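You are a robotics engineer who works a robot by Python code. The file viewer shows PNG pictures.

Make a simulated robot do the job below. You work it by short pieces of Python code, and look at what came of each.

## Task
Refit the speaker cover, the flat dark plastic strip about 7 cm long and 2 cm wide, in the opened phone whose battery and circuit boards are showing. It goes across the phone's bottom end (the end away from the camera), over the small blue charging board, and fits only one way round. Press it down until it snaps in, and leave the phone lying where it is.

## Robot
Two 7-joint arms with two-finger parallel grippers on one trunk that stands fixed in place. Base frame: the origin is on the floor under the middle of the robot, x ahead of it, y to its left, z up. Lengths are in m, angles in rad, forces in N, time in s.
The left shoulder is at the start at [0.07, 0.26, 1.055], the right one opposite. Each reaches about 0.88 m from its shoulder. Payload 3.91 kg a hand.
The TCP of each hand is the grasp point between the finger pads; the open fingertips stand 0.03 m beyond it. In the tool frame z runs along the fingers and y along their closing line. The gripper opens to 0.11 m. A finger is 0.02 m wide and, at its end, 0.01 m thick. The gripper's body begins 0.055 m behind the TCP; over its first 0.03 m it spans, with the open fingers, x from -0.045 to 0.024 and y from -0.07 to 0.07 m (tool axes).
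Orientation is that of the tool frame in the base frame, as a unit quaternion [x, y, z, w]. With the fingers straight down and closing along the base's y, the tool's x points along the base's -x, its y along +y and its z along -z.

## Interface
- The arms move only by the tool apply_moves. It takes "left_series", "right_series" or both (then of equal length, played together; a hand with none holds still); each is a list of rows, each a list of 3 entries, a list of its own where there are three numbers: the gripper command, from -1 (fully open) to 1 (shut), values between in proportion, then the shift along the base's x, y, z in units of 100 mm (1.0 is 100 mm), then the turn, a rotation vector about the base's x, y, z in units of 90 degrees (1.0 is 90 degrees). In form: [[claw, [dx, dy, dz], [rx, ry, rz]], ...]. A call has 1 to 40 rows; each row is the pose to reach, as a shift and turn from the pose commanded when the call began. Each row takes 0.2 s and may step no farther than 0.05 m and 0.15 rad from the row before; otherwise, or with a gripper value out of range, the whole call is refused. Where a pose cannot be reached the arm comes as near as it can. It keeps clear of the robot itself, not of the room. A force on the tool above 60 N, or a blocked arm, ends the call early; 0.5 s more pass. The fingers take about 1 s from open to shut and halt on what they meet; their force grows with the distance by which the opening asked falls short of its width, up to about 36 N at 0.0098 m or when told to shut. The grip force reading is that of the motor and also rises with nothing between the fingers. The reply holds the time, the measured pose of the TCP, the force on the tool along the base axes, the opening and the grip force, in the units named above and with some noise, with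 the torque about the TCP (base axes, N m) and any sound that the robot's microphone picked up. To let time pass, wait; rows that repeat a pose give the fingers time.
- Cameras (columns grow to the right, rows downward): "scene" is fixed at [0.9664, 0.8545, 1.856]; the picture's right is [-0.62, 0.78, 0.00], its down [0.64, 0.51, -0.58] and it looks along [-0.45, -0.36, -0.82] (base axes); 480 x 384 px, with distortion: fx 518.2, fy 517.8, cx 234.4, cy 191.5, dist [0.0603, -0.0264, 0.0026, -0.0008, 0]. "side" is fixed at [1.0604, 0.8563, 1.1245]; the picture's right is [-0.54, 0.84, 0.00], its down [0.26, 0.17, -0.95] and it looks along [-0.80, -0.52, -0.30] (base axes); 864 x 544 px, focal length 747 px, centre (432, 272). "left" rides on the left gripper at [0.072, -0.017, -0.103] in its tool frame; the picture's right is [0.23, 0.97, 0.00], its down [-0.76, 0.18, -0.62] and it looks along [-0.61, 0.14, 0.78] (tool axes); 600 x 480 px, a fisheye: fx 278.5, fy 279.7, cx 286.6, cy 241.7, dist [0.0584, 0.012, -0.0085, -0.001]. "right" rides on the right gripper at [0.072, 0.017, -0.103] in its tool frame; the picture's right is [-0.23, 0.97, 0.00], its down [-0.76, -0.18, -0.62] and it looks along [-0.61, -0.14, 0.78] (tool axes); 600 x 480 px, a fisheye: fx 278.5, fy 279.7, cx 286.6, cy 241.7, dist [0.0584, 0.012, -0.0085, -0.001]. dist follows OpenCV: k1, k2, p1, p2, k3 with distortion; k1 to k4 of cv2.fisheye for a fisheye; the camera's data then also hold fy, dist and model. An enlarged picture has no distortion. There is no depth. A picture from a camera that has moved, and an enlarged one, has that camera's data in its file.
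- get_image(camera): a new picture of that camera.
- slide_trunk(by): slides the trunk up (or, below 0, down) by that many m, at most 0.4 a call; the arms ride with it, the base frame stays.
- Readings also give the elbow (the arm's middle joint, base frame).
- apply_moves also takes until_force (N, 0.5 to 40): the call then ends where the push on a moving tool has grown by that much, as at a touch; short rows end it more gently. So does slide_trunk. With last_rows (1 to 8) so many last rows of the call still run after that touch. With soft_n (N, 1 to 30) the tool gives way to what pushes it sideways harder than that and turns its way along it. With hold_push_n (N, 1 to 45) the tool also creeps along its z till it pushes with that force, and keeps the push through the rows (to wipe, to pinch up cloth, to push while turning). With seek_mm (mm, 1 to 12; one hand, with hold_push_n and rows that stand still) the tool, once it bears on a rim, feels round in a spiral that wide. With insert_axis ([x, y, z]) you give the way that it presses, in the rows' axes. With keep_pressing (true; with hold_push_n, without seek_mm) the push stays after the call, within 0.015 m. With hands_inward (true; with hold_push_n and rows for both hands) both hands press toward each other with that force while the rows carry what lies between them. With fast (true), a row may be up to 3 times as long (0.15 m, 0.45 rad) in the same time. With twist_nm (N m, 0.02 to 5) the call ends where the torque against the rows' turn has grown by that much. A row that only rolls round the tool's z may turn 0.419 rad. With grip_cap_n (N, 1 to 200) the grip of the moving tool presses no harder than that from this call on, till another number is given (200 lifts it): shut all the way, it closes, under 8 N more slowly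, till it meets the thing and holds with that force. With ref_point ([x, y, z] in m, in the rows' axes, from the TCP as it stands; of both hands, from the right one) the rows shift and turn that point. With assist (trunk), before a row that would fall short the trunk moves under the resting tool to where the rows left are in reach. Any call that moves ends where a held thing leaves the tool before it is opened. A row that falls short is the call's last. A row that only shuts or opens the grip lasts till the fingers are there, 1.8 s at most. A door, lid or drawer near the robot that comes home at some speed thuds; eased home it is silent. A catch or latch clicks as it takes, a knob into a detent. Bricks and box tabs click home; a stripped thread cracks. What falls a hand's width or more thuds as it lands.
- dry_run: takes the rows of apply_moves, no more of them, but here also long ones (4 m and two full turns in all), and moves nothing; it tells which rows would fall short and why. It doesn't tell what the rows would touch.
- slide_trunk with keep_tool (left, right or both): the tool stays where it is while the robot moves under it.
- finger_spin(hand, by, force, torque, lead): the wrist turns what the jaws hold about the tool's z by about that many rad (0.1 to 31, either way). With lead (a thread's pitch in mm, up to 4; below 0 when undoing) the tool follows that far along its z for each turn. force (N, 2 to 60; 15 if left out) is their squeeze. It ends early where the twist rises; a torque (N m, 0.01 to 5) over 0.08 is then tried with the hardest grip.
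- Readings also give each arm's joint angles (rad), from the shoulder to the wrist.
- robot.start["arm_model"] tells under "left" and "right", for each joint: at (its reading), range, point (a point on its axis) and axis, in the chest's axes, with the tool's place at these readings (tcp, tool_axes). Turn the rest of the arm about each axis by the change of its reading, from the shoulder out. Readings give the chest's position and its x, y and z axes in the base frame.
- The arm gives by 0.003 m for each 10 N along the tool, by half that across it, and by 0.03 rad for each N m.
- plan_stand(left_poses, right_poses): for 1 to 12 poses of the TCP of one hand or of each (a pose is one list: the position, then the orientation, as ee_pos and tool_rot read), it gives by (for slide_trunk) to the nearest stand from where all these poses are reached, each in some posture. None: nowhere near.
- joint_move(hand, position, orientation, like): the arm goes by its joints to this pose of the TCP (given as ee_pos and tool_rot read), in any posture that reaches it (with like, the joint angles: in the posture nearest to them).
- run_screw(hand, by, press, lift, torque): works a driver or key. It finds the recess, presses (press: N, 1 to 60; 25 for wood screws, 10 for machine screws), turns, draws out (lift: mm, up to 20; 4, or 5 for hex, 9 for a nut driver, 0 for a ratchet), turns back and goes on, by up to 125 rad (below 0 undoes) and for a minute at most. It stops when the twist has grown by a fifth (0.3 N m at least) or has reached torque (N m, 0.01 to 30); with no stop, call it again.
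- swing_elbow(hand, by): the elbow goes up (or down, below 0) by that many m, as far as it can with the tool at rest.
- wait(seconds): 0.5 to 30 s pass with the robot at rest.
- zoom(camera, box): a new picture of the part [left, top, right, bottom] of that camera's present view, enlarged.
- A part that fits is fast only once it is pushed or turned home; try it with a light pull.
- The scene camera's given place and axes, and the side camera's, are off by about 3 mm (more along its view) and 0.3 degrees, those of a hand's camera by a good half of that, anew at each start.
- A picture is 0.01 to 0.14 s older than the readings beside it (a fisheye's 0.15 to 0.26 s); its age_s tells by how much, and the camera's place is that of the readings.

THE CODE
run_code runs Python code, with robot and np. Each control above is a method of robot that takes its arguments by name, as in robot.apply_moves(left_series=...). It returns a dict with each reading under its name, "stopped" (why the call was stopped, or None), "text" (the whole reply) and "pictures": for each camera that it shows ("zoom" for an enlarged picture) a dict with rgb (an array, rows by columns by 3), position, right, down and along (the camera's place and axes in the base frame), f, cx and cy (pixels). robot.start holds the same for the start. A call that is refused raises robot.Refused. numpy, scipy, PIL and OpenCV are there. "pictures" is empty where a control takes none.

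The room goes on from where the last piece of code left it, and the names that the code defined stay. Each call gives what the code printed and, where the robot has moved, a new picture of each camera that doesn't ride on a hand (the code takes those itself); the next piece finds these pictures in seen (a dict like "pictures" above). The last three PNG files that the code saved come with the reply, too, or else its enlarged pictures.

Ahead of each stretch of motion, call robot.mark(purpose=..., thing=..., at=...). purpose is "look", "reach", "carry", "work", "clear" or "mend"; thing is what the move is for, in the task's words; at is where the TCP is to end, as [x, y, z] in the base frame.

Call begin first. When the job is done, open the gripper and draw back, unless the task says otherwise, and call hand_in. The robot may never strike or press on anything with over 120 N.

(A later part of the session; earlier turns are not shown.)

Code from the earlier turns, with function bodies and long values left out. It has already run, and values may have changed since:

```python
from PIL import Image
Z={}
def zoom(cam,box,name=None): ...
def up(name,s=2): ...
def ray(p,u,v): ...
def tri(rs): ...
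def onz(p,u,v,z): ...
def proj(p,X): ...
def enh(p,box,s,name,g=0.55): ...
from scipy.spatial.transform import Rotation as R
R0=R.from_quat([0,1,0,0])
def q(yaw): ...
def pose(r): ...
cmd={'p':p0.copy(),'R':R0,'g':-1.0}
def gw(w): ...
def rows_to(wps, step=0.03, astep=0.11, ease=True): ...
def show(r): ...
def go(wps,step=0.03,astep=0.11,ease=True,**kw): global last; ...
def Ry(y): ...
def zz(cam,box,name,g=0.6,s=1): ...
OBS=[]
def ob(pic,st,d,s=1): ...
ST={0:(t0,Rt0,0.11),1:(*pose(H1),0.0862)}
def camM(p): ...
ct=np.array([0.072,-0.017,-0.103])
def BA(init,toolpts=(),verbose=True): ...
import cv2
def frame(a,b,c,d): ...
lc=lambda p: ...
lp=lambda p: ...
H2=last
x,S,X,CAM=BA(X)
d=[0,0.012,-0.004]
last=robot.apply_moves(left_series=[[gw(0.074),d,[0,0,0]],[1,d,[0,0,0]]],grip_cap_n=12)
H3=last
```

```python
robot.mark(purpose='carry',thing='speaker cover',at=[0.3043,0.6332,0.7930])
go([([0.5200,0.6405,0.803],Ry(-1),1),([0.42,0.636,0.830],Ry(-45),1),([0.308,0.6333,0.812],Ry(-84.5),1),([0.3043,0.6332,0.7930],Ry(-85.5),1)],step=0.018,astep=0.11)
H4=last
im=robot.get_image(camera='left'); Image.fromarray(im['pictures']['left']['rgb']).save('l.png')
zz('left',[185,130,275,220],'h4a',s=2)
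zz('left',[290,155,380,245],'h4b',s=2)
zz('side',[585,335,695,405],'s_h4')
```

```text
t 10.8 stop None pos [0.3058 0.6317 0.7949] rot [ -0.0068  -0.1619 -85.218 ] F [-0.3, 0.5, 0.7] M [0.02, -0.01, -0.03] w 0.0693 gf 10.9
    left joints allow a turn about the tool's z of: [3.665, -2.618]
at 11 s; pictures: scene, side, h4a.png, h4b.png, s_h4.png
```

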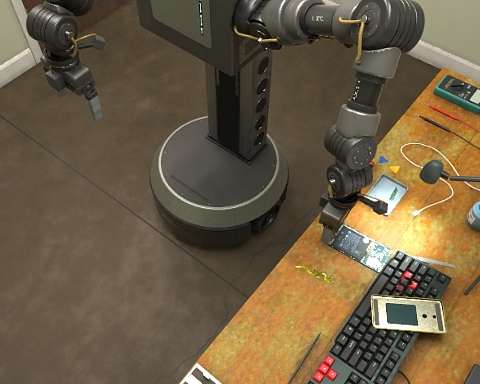

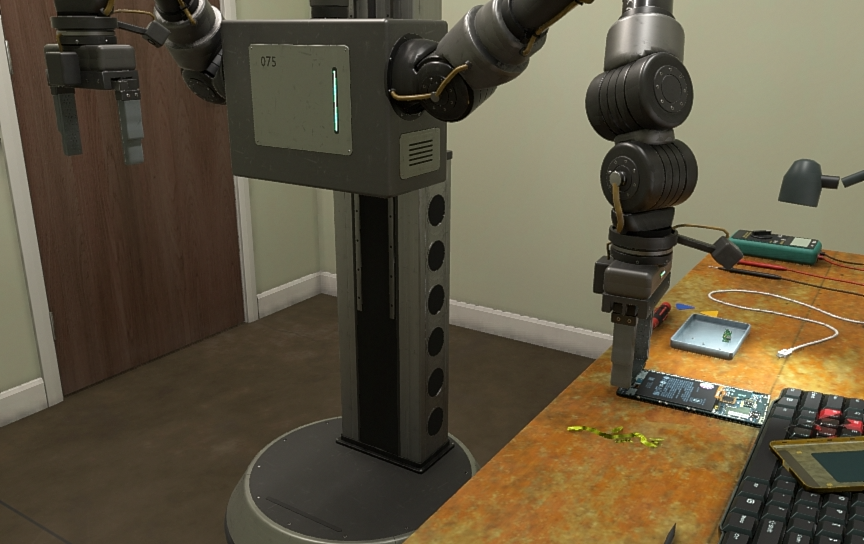

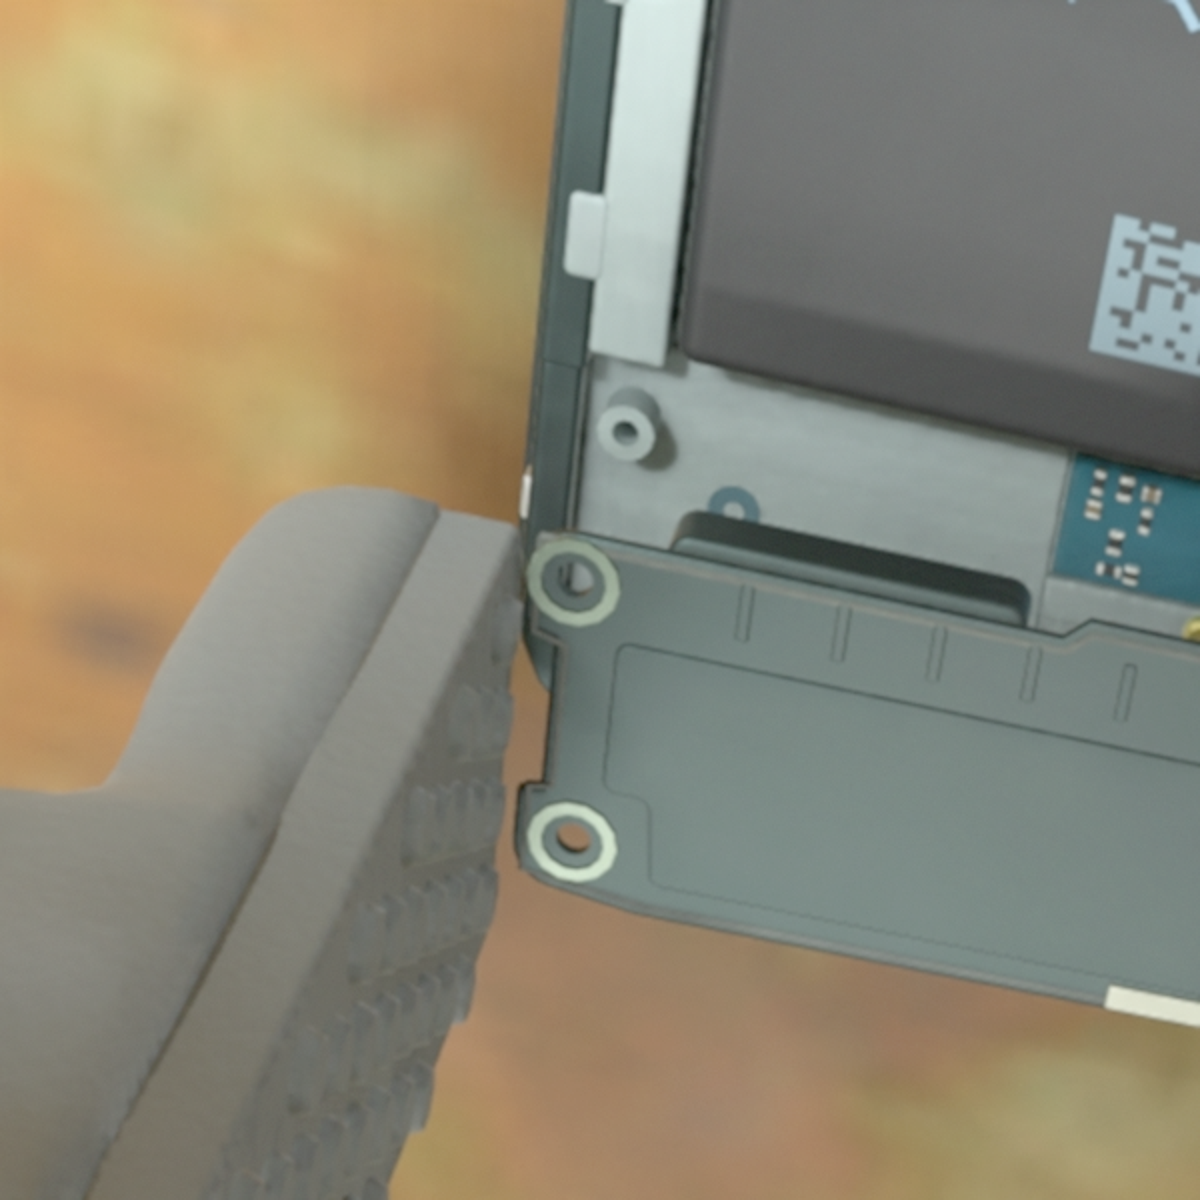

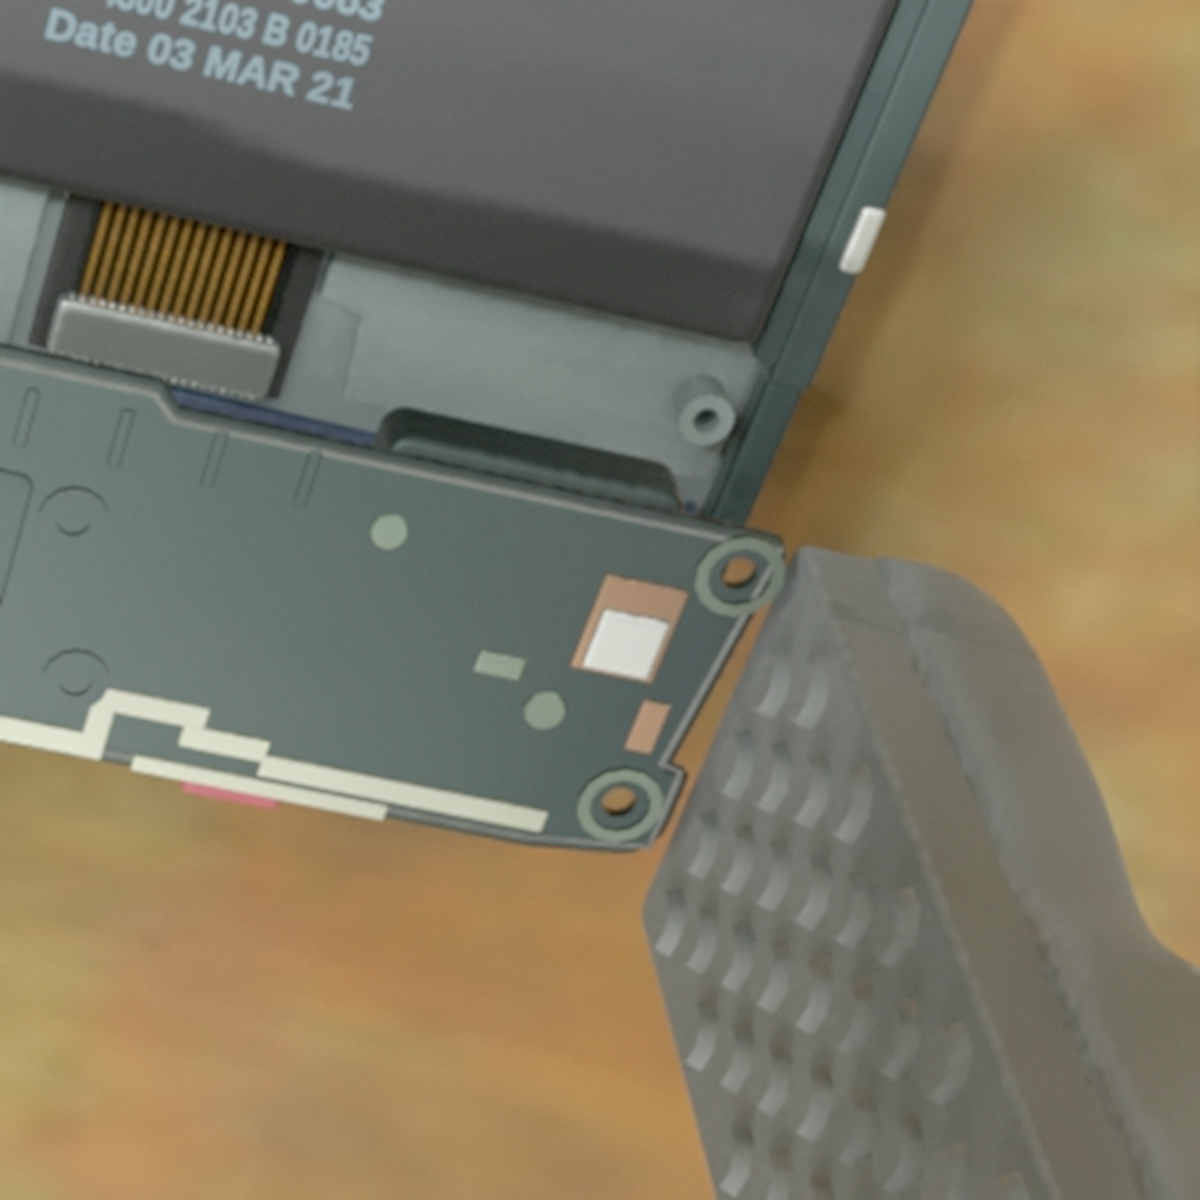

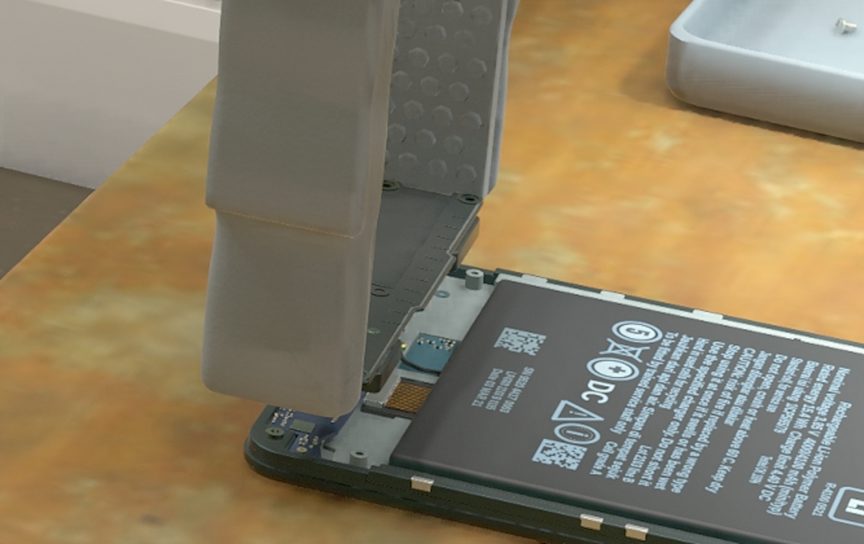

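```python
ST[3]=(*pose(H3),0.0693); ST[4]=(*pose(H4),0.0693)
ob('h3a',3,{'tA':(561,317),'tB':(560,582)},2)
ob('h3b',3,{'tD':(681,240),'tC':(560,472)},2)
ob('s_h3',3,{'tA':(201,200),'tB':(168,244),'tC':(636,399),'f--':(122,271),'f-+':(643,445)})
ob('h4a',4,{'tA':(573,582),'tB':(571.5,842),'P2':(625.5,432.5)},2)
ob('h4b',4,{'tD':(740,576),'tC':(620,805),'P4':(706.5,419.5)},2)
ob('s_h4',4,{'tA':(468,198.5),'tB':(389,185),'P2':(475,272),'P4':(358,454),'P3':(275,432)})
init={**X,'tA':[.009,-.033,.027],'tB':[-.003,-.032,.027],'tC':[-.003,.032,.027],'tD':[.009,.033,.027]}
TP=('tA','tB','tC','tD')
x,S,X,CAM=BA(init,TP)
def rel(st):
    W={k:S[st][0]+S[st][1].apply(X[k]) for k in TP}
    for k,pk in zip(TP,['P2','P1','P3','P4']): print(k,X[k]*1000,'post-hole',(X[pk]-W[k])*1000)
    a=lambda d:np.degrees(np.arctan2(d[1],d[0]))
    print('yaw err',a(X['P4']-X['P2'])-a(W['tD']-W['tA']))
    print(S[st][0],np.degrees((S[st][1]*R0.inv()).as_euler('xyz')),'cmd',cmd['p'])
rel(4)
print(Z['h4a']['position']-S[4][1].apply(ct))
enh(Z['s_h4'],[330,150,570,330],5,'e1')
zz('scene',[310,208,370,256],'c_h4',s=2)
```

```text
side [-0.0022  0.0017 -0.0014  0.0023  0.001   0.002 ] scene [ 0.0009 -0.001  -0.0011 -0.0007  0.0012  0.0012] 
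hand [-0.0002  0.001  -0.001  -0.0006  0.0001 -0.    ] fing [-0.0003  0.0007 -0.0003]
[[ 0.0006  0.0001  0.0001 -0.0007 -0.0014 -0.0018]
 [-0.0006 -0.0003 -0.0003 -0.0002  0.0008  0.0008]
 [ 0.0006  0.0002  0.0003  0.0011 -0.0003  0.0008]
 [-0.0001 -0.0003  0.0001 -0.      0.     -0.0003]
 [-0.0004  0.0003 -0.0003  0.0001 -0.0001 -0.0006]]
rms 0.7079608872934602 [(('l_f2', 0, 'f-+'), array([-1.6,  1.2])), (('h2b', 2, 'f-+'), array([ 0.9, -2.1])), (('s_h2', 2, 'f--'), array([-3.8, -0.4])), (('s_h2', 2, 'f+-'), array([-1.2, -1.7])), (('s_h4', 4, 'tB'), array([-2.2, -0.6]))]
tA [  8.5352 -33.0621  26.0783] post-hole [ -0.0736   1.7892 -11.5917]
tB [ -3.2617 -32.0409  25.9725] post-hole [ -0.1131   1.5412 -11.7278]
tC [-3.447  31.8246 26.0184] post-hole [ -0.0318   1.3732 -11.7157]
tD [-6.4207 44.3897 56.7446] post-hole [-12.7587  15.3718  19.0018]
yaw err 10.595264110012145
[0.3054 0.632  0.7946] [ -0.0005  -0.1552 -85.2502] cmd [0.3043 0.6332 0.793 ]
[0.3049 0.6327 0.7942]
at 11 s; pictures: e1.png, c_h4.png
```

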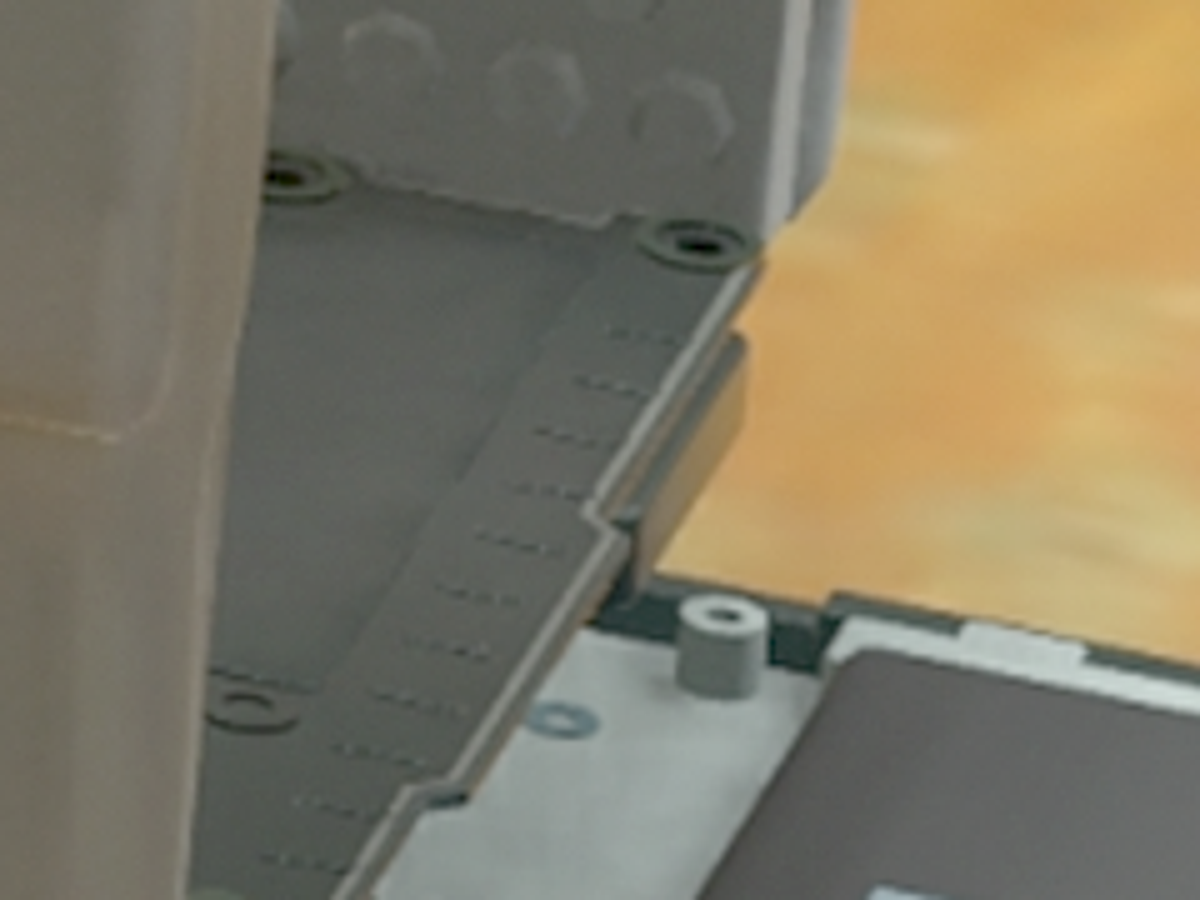

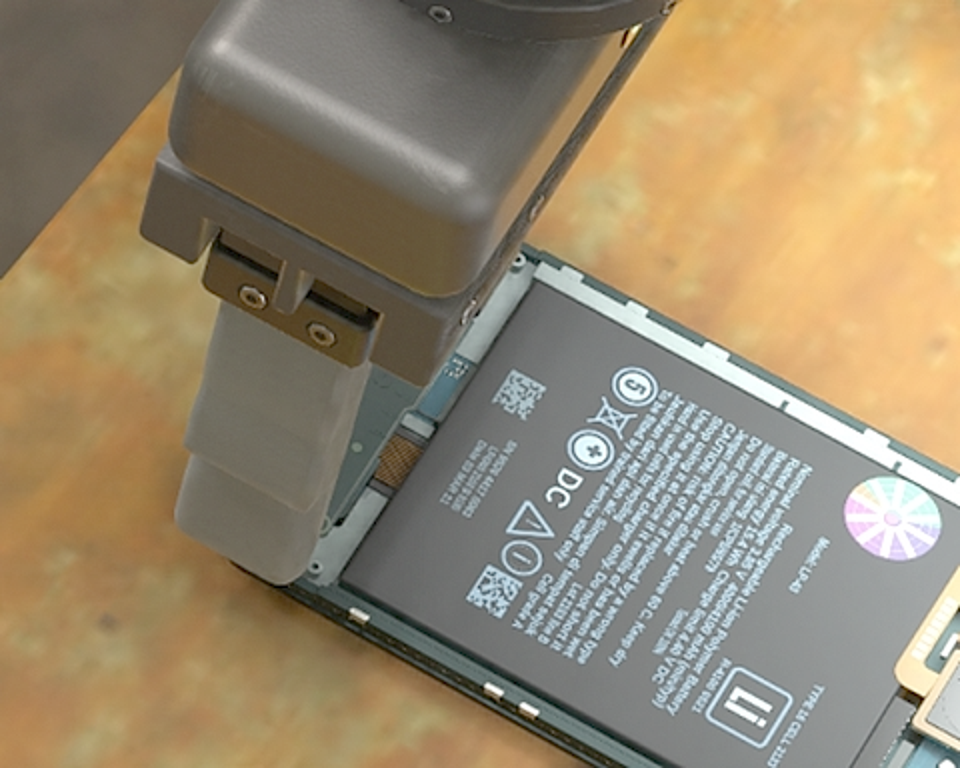

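```python
OBS=[o for o in OBS if o[2]!='tD']
def fixD():
    o,d=ray(CAM('h4b',4),370,288); t,Rr,_=S[4]; o=Rr.inv().apply(o-t); d=Rr.inv().apply(d)
    z=X['tA'][2]+X['tC'][2]-X['tB'][2]; X['tD']=o+d*(z-o[2])/d[2]
fixD(); rel(4)
tgt=cmd['p']+[0.0001,0.0012,-0.0058]
robot.mark(purpose='carry',thing='speaker cover',at=[float(v) for v in tgt])
go([(tgt,Ry(-85.7),1)],step=0.002)
H5=last
zz('left',[185,130,275,220],'h5a',s=2)
zz('left',[290,155,380,245],'h5b',s=2)
zoom('side',[585,335,695,405],'s_h5'); enh(Z['s_h5'],[240,180,560,480],4,'s_h5')
```

```text
tA [  8.5352 -33.0621  26.0783] post-hole [ -0.0736   1.7892 -11.5917]
tB [ -3.2617 -32.0409  25.9725] post-hole [ -0.1131   1.5412 -11.7278]
tC [-3.447  31.8246 26.0184] post-hole [ -0.0318   1.3732 -11.7157]
tD [ 8.4873 32.901  26.1242] post-hole [ -0.0684   1.3836 -11.5782]
yaw err -0.35160391396470647
[0.3054 0.632  0.7946] [ -0.0005  -0.1552 -85.2502] cmd [0.3043 0.6332 0.793 ]
t 12.0 stop None pos [0.3044 0.6336 0.7873] rot [ -0.0058  -0.162  -85.8658] F [0.2, -0.4, -0.8] M [0.0, -0.02, -0.02] w 0.0693 gf 11.3
    left joints allow a turn about the tool's z of: [3.665, -2.618]
at 12 s; pictures: scene, side, h5a.png, h5b.png, s_h5.png
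```

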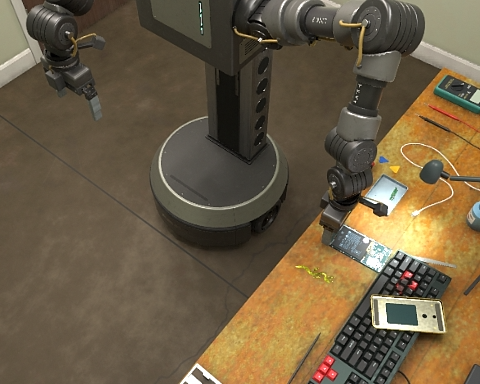

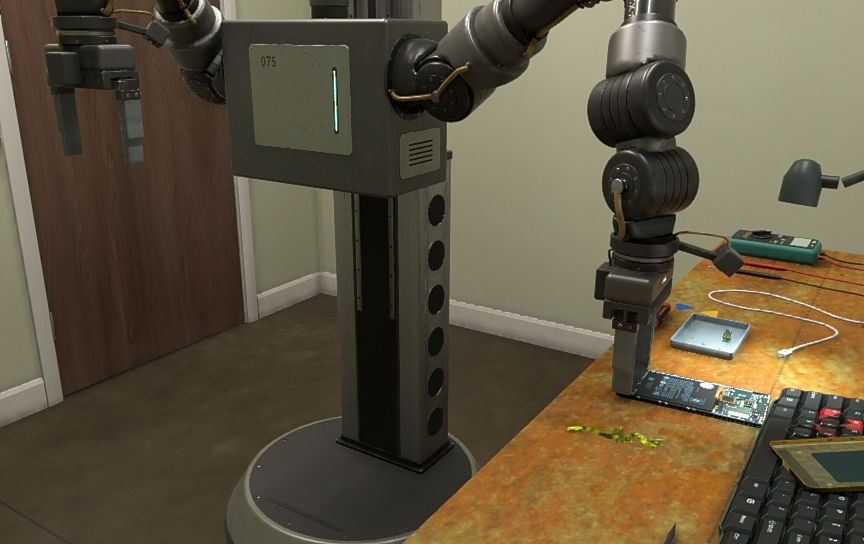

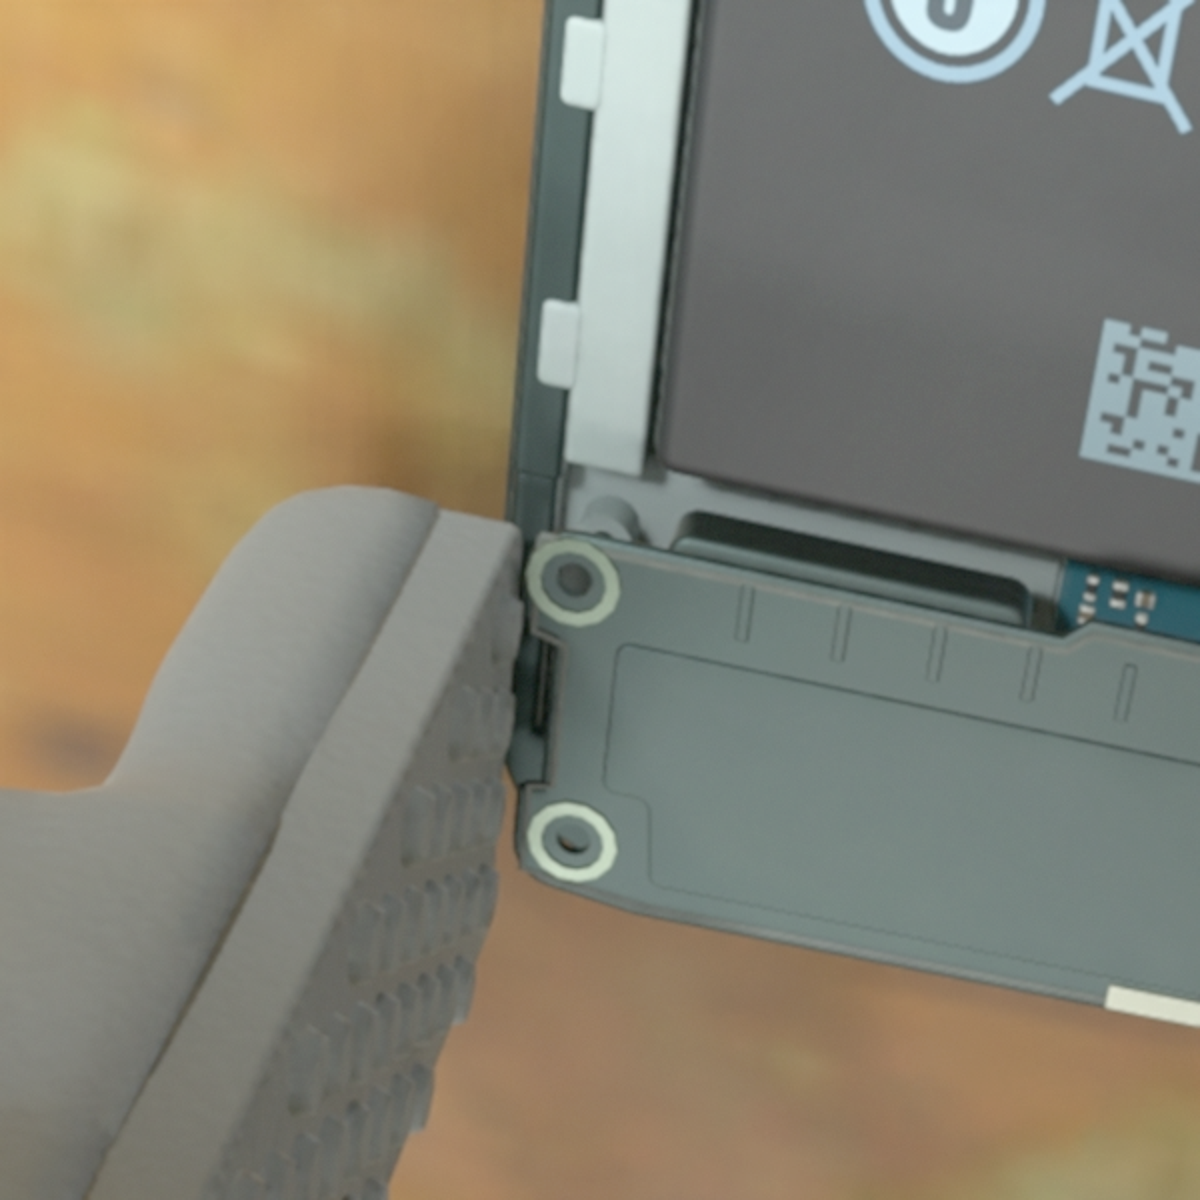

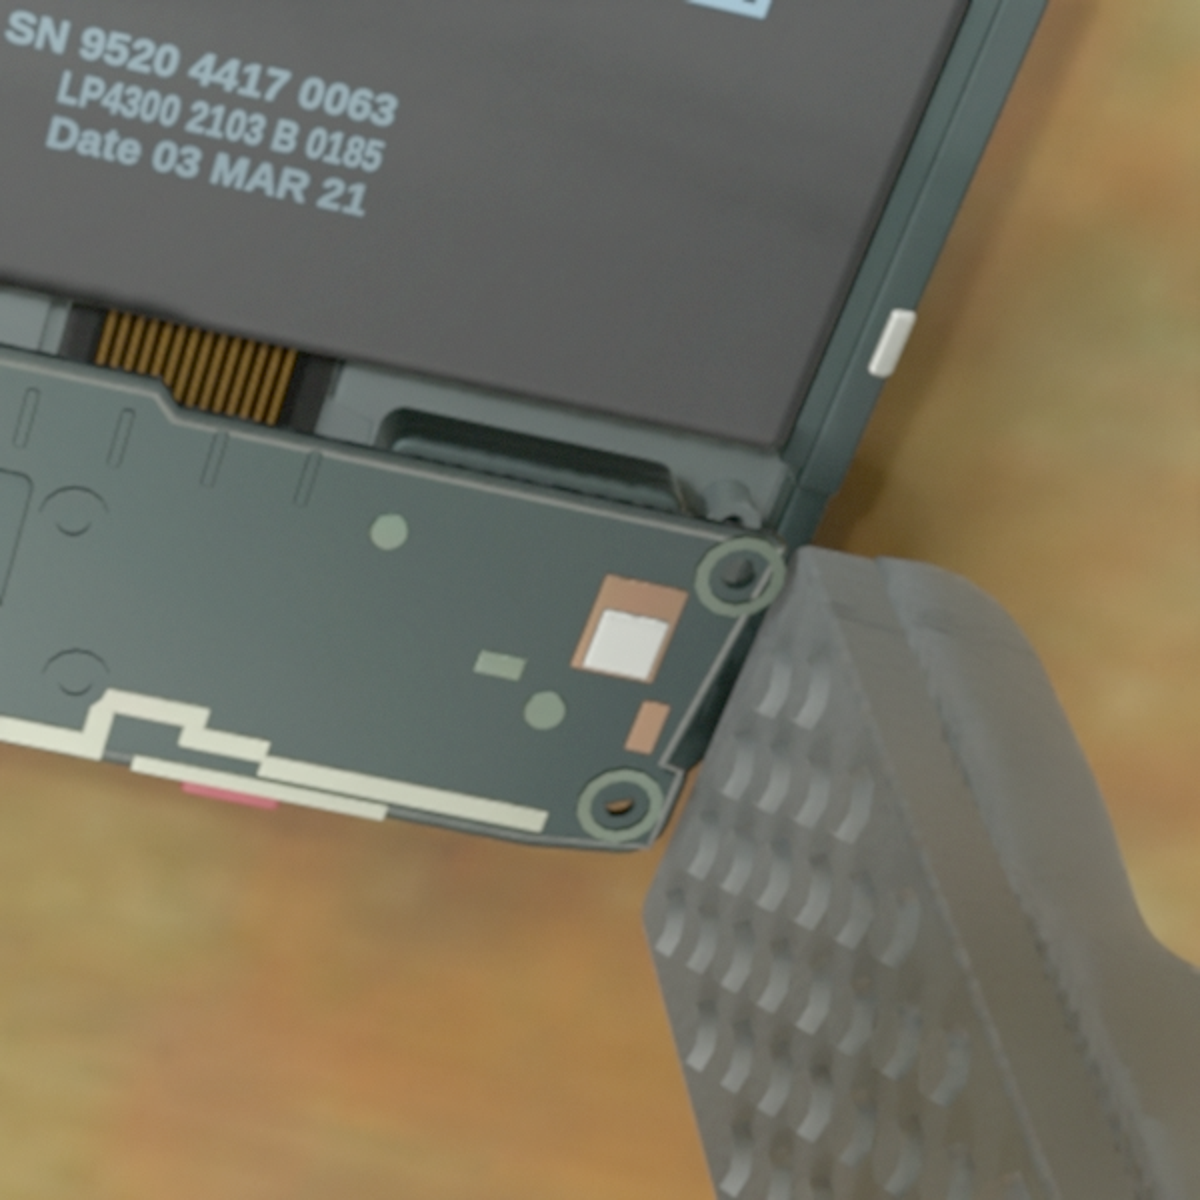

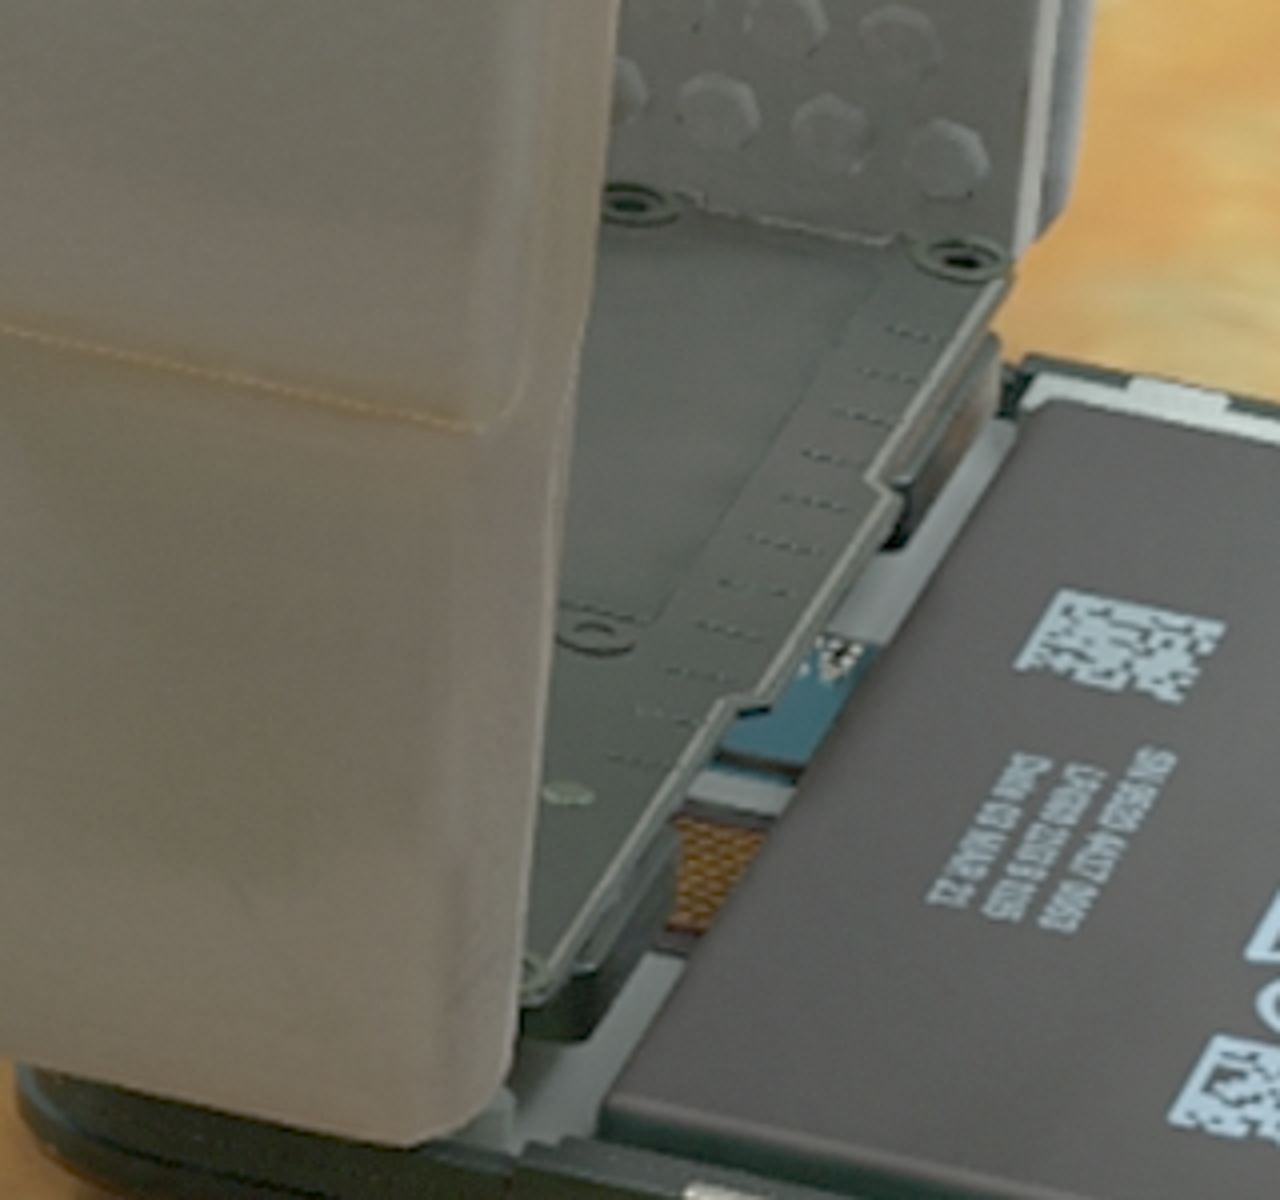

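```python
ST[5]=(*pose(H5),0.0693)
ob('h4a',4,{'Q1':(1116,214),'Q2':(1090,349),'W':(664,365)},2)
ob('h5a',5,{'Q1':(1105,319),'Q2':(1080,456),'W':(642,475),'tA':(573,582),'tB':(571.5,842),'P2':(603,543)},2)
ob('h4b',4,{'K':(862,240)},2); ob('h5b',5,{'K':(892,343),'tC':(620,805),'P4':(731,524)},2)
ob('s_h4',4,{'K':(422,480)})
f4=lambda u,v:((u+.5)/4+240,(v+.5)/4+180)
ob('s_h5',5,{'Q1':f4(1226,622),'Q2':f4(1061,589),'tA':f4(959,257),'tB':f4(636,202)})
x,S,X,CAM=BA({**X,'Q1':[.285,.655,.757],'Q2':[.285,.65,.757],'W':[.273,.643,.756],'K':[.339,.653,.756]},TP); fixD(); rel(5)
print({k:(X[k]*1000).round(2) for k in ['Q1','Q2','W','K','P2','P4']})
```

```text
side [-0.0022  0.0019 -0.0014  0.0022  0.0009  0.0022] scene [ 0.0012 -0.0009 -0.0009 -0.0007  0.0014  0.0014] 
hand [-0.0002  0.001  -0.001  -0.0005  0.0005  0.    ] fing [-0.0003  0.0007 -0.0002]
[[ 0.0005  0.      0.0001 -0.0008 -0.0014 -0.0016]
 [-0.0007 -0.0003 -0.0003 -0.0002  0.0008  0.0009]
 [ 0.0006  0.0003  0.0003  0.0011 -0.0003  0.0009]
 [-0.0001 -0.0003  0.0001  0.      0.     -0.0002]
 [-0.0006  0.0003 -0.0004  0.0002 -0.0002 -0.001 ]
 [ 0.0002  0.      0.0002  0.0001 -0.0001 -0.    ]]
rms 0.6665548401134507 [(('l_f2', 0, 'f-+'), array([-1.6,  1.2])), (('h2b', 2, 'f-+'), array([ 0.9, -2.1])), (('s_h2', 2, 'f--'), array([-3.8, -0.4])), (('s_h2', 2, 'f+-'), array([-1.2, -1.7]))]
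tA [  8.5521 -33.0599  26.1222] post-hole [ 0.4875 -0.2005 -4.5714]
tB [ -3.2424 -32.041   26.0194] post-hole [ 0.5843 -0.4642 -4.6771]
tC [-3.4395 31.8307 26.0691] post-hole [ 0.6199  0.0735 -4.6562]
tD [ 8.4861 32.9012 26.1719] post-hole [ 0.4293  0.0937 -4.5404]
yaw err 0.2586318891640227
[0.3046 0.6336 0.7875] [ -0.0023  -0.1593 -85.8668] cmd [0.3044 0.6344 0.7872]
{'Q1': array([289.14, 655.45, 758.13]), 'Q2': array([289.6 , 649.66, 758.08]), 'W': array([272.39, 642.23, 755.12]), 'K': array([339.95, 654.19, 756.7 ]), 'P2': array([271.47, 639.48, 756.75]), 'P4': array([337.21, 644.46, 756.73])}
at 12 s; pictures: none, as the robot has not moved
```

```python
robot.mark(purpose='carry',thing='speaker cover',at=[0.3049,0.6338,0.7835])
rows=[[1,[0.005,-0.002,-z/100],[0,0,0.2/90]] for z in [0.5,1.2,1.9,2.5,3.0,3.5,4.0,4.5,5.0,5.5]]
last=robot.apply_moves(left_series=rows,until_force=3); show(last); H6=last
zz('left',[185,130,275,220],'h6a',s=2)
zz('left',[290,155,380,245],'h6b',s=2)
zoom('side',[585,335,695,405],'s_h6'); enh(Z['s_h6'],[200,220,540,520],4,'s_h6')
```

```text
t 13.9 stop stopped in row 7 (left hand): the force on the tool changed by as much as was asked; the commanded pose now lies on the row's line, as far along as the tool got pos [0.3055 0.6338 0.7844] rot [ -0.0843  -0.0776 -85.2179] F [-1.4, -0.7, 1.8] M [-0.01, 0.03, 0.0] w 0.0693 gf 11.0
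    left joints allow a turn about the tool's z of: [3.665, -2.618]
    heard: snap
    stopped in row 7 (left hand): the force on the tool changed by as much as was asked; the commanded pose now lies on the row's line, as far along as the tool got
at 14 s; pictures: scene, side, h6a.png, h6b.png, s_h6.png
```

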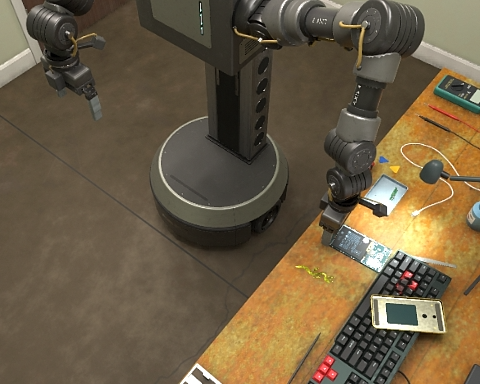

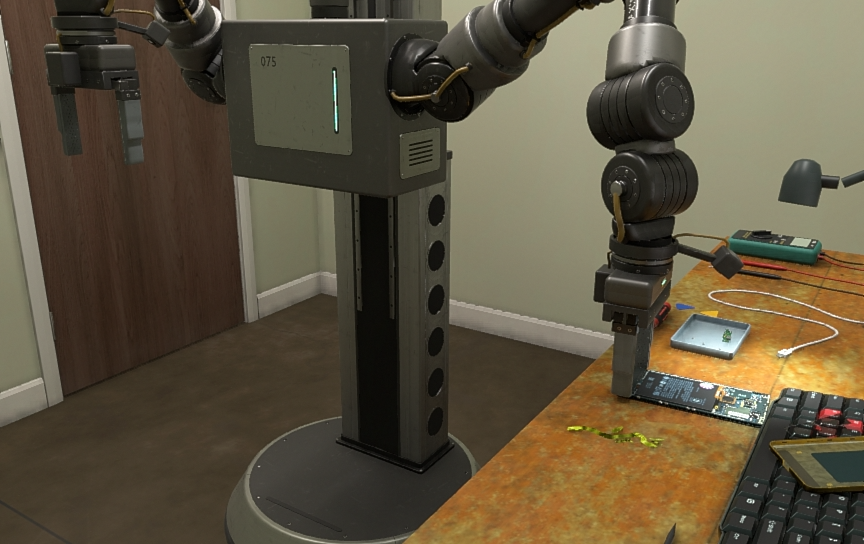

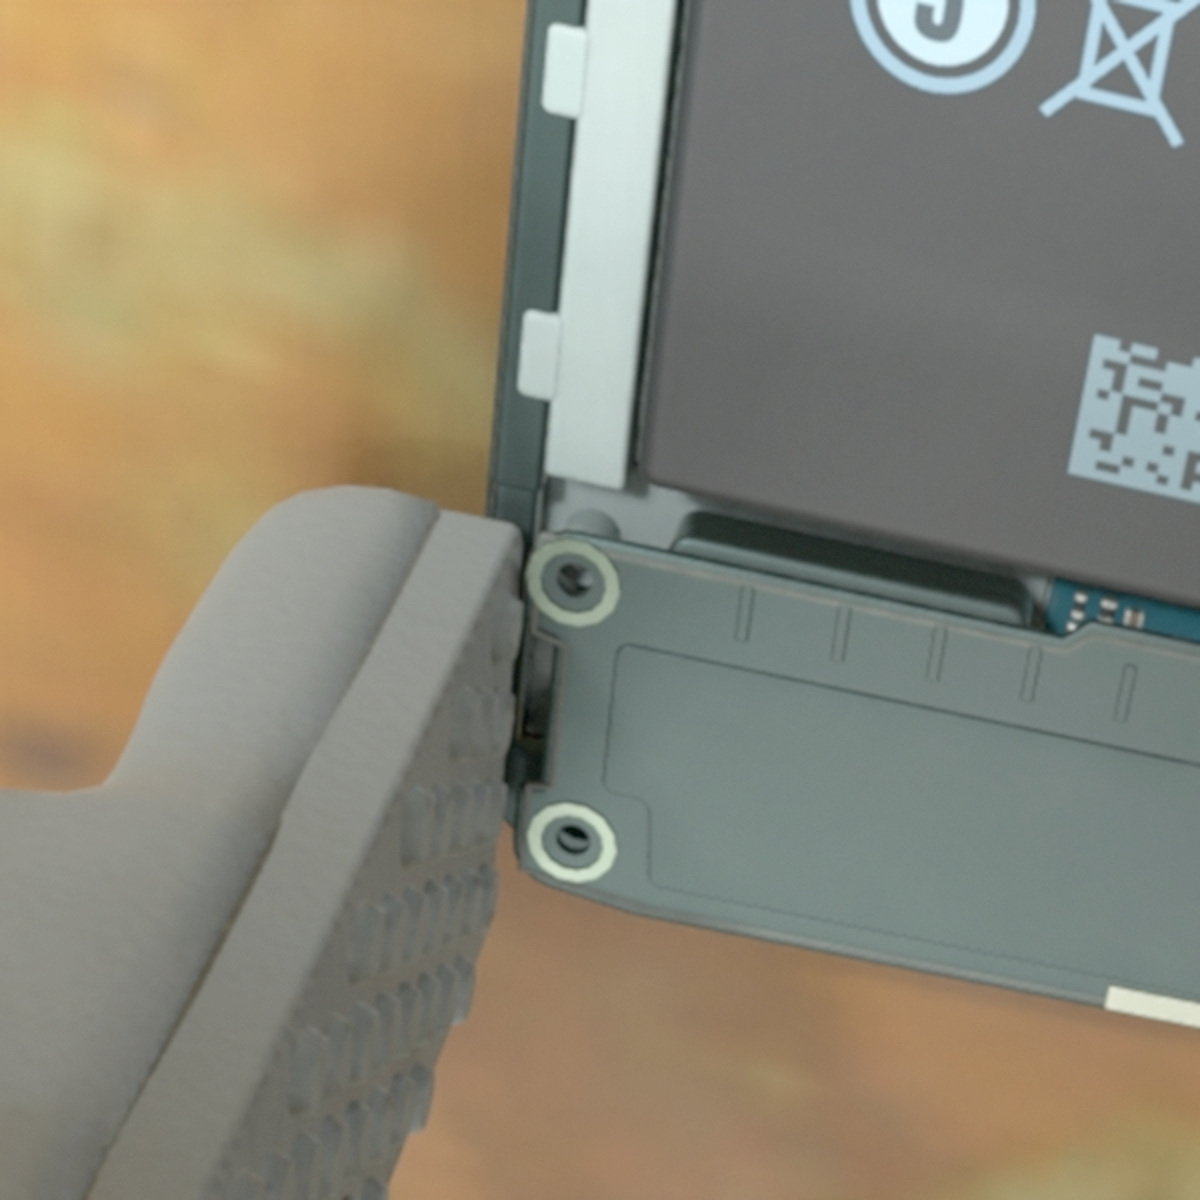

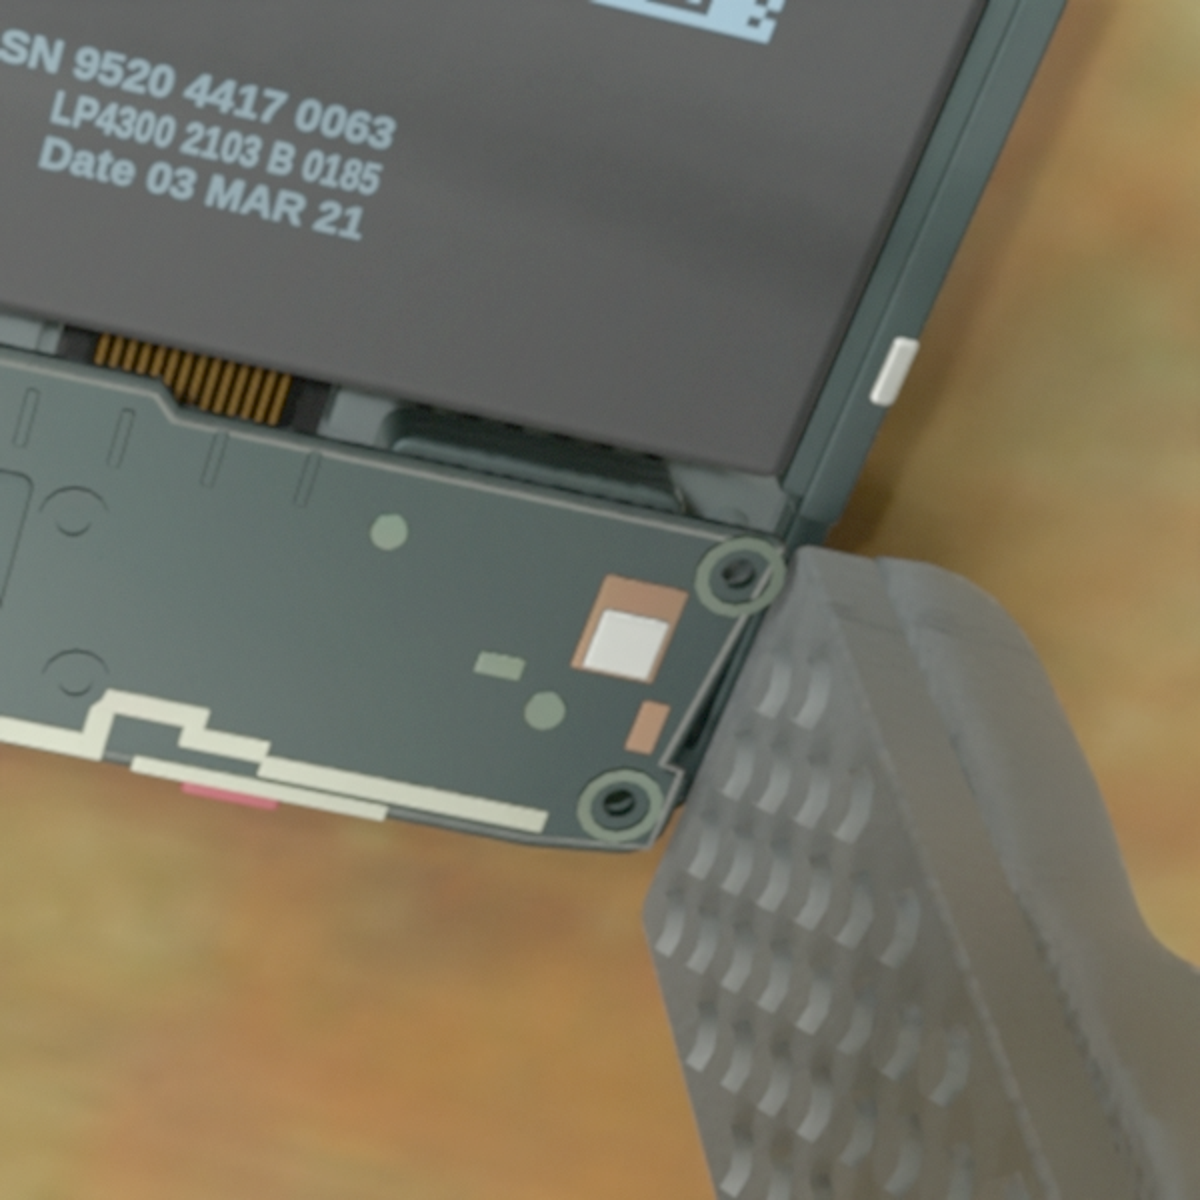

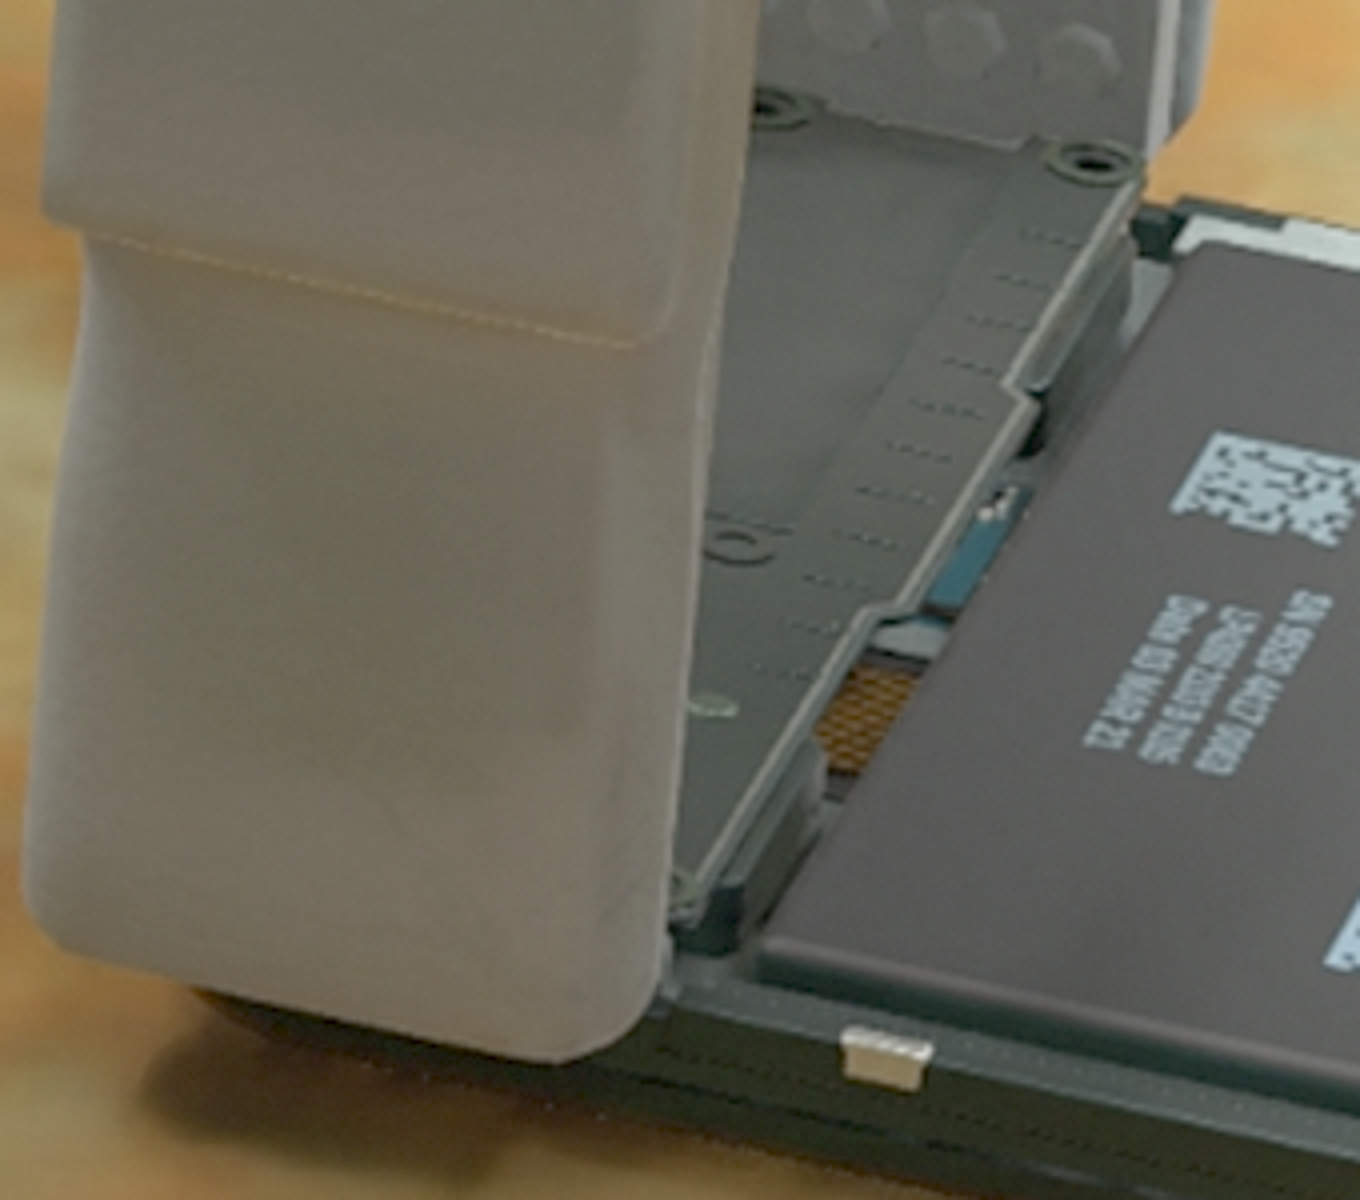

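```python
ST[6]=(*pose(H6),0.0693)
ob('h6a',6,{'Q1':(1095,334),'Q2':(1068,473),'W':(626,488),'tA':(573,582),'tB':(571.5,842)},2)
ob('h6b',6,{'K':(894,371),'tC':(620,805)},2)
f6=lambda u,v:((u+.5)/4+200,(v+.5)/4+220)
ob('s_h6',6,{'Q2':f6(1217,431),'tA':f6(1093,161),'tB':f6(768,107)})
x,S,X,CAM=BA(X,TP); fixD(); rel(6)
# has the phone moved?
def shift(a,b,box):
    g=lambda p:cv2.cvtColor(p['rgb'][box[1]:box[3],box[0]:box[2]],cv2.COLOR_RGB2GRAY).astype(np.float32)
    return cv2.phaseCorrelate(g(Z[a]),g(Z[b]))
print(shift('s_h4','s_h6',[520,300,840,500]),shift('s_h4','s_h5',[520,300,840,500]))
```

```text
side [-0.0022  0.0019 -0.0012  0.0021  0.0005  0.0022] scene [ 0.001  -0.0009 -0.001  -0.0007  0.0011  0.0013] 
hand [-0.0002  0.001  -0.0009 -0.0005  0.0004  0.0001] fing [-0.0003  0.0007 -0.0002]
[[ 0.0005  0.0001  0.     -0.0009 -0.0015 -0.0016]
 [-0.0006 -0.0002 -0.0003 -0.0002  0.0008  0.0009]
 [ 0.0006  0.0003  0.0003  0.0011 -0.0003  0.0009]
 [-0.     -0.0003  0.0001  0.0001 -0.     -0.0002]
 [-0.0005  0.0003 -0.0005  0.0001 -0.0001 -0.0007]
 [ 0.0003  0.0001  0.0001  0.      0.0001  0.0003]
 [-0.0003 -0.0003  0.0004  0.0001 -0.0004 -0.001 ]]
rms 0.65573508084444 [(('h2b', 2, 'f-+'), array([ 1. , -2.2])), (('s_h2', 2, 'f--'), array([-3.8, -0.4])), (('s_h2', 2, 'f+-'), array([-1.2, -1.7])), (('s_h4', 4, 'tB'), array([-2.1, -0.5]))]
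tA [  8.5624 -33.0608  26.1448] post-hole [ 0.0038  0.2564 -2.019 ]
tB [ -3.2406 -32.0443  26.0478] post-hole [-0.032  -0.0139 -2.1105]
tC [-3.4411 31.8374 26.1055] post-hole [ 0.0459 -0.1341 -1.9967]
tD [ 8.4852 32.902  26.2024] post-hole [-0.0173 -0.1102 -1.9081]
yaw err -0.3160586719373537
[0.3052 0.6335 0.7848] [ -0.0607  -0.0715 -85.2758] cmd [0.3044 0.6344 0.7872]
((-0.874940237943548, 0.7733025659913721), 1.001804305076599) ((0.0011429493847288086, 0.00027431843959391244), 1.001662709236145)
at 14 s; pictures: none, as the robot has not moved
```

```python
robot.mark(purpose='work',thing='speaker cover',at=[0.3052,0.6336,0.7835])
rows=[[1,[0,0,-z/100],[0,0,0]] for z in np.arange(1,9)*0.65]
last=robot.apply_moves(left_series=rows,until_force=9); show(last); H7=last
zz('left',[185,130,275,220],'h7a',s=2)
zz('left',[290,155,380,245],'h7b',s=2)
zoom('side',[585,335,695,405],'s_h7'); enh(Z['s_h7'],[200,220,540,520],4,'s_h7')
print(shift('s_h4','s_h7',[520,300,840,500]))
```

```text
t 16.3 stop stopped in row 8 (left hand): the force on the tool changed by as much as was asked; the commanded pose now lies on the row's line, as far along as the tool got pos [0.3061 0.6332 0.784 ] rot [  0.0843   0.0776 -85.2179] F [-0.3, -0.5, -0.4] M [0.03, 0.0, 0.05] w 0.0693 gf 11.2
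    left joints allow a turn about the tool's z of: [3.665, -2.618]
    stopped in row 8 (left hand): the force on the tool changed by as much as was asked; the commanded pose now lies on the row's line, as far along as the tool got
((-0.8098654423312723, 1.8262449329825756), 0.9723688559532165)
at 16 s; pictures: scene, side, h7a.png, h7b.png, s_h7.png
```

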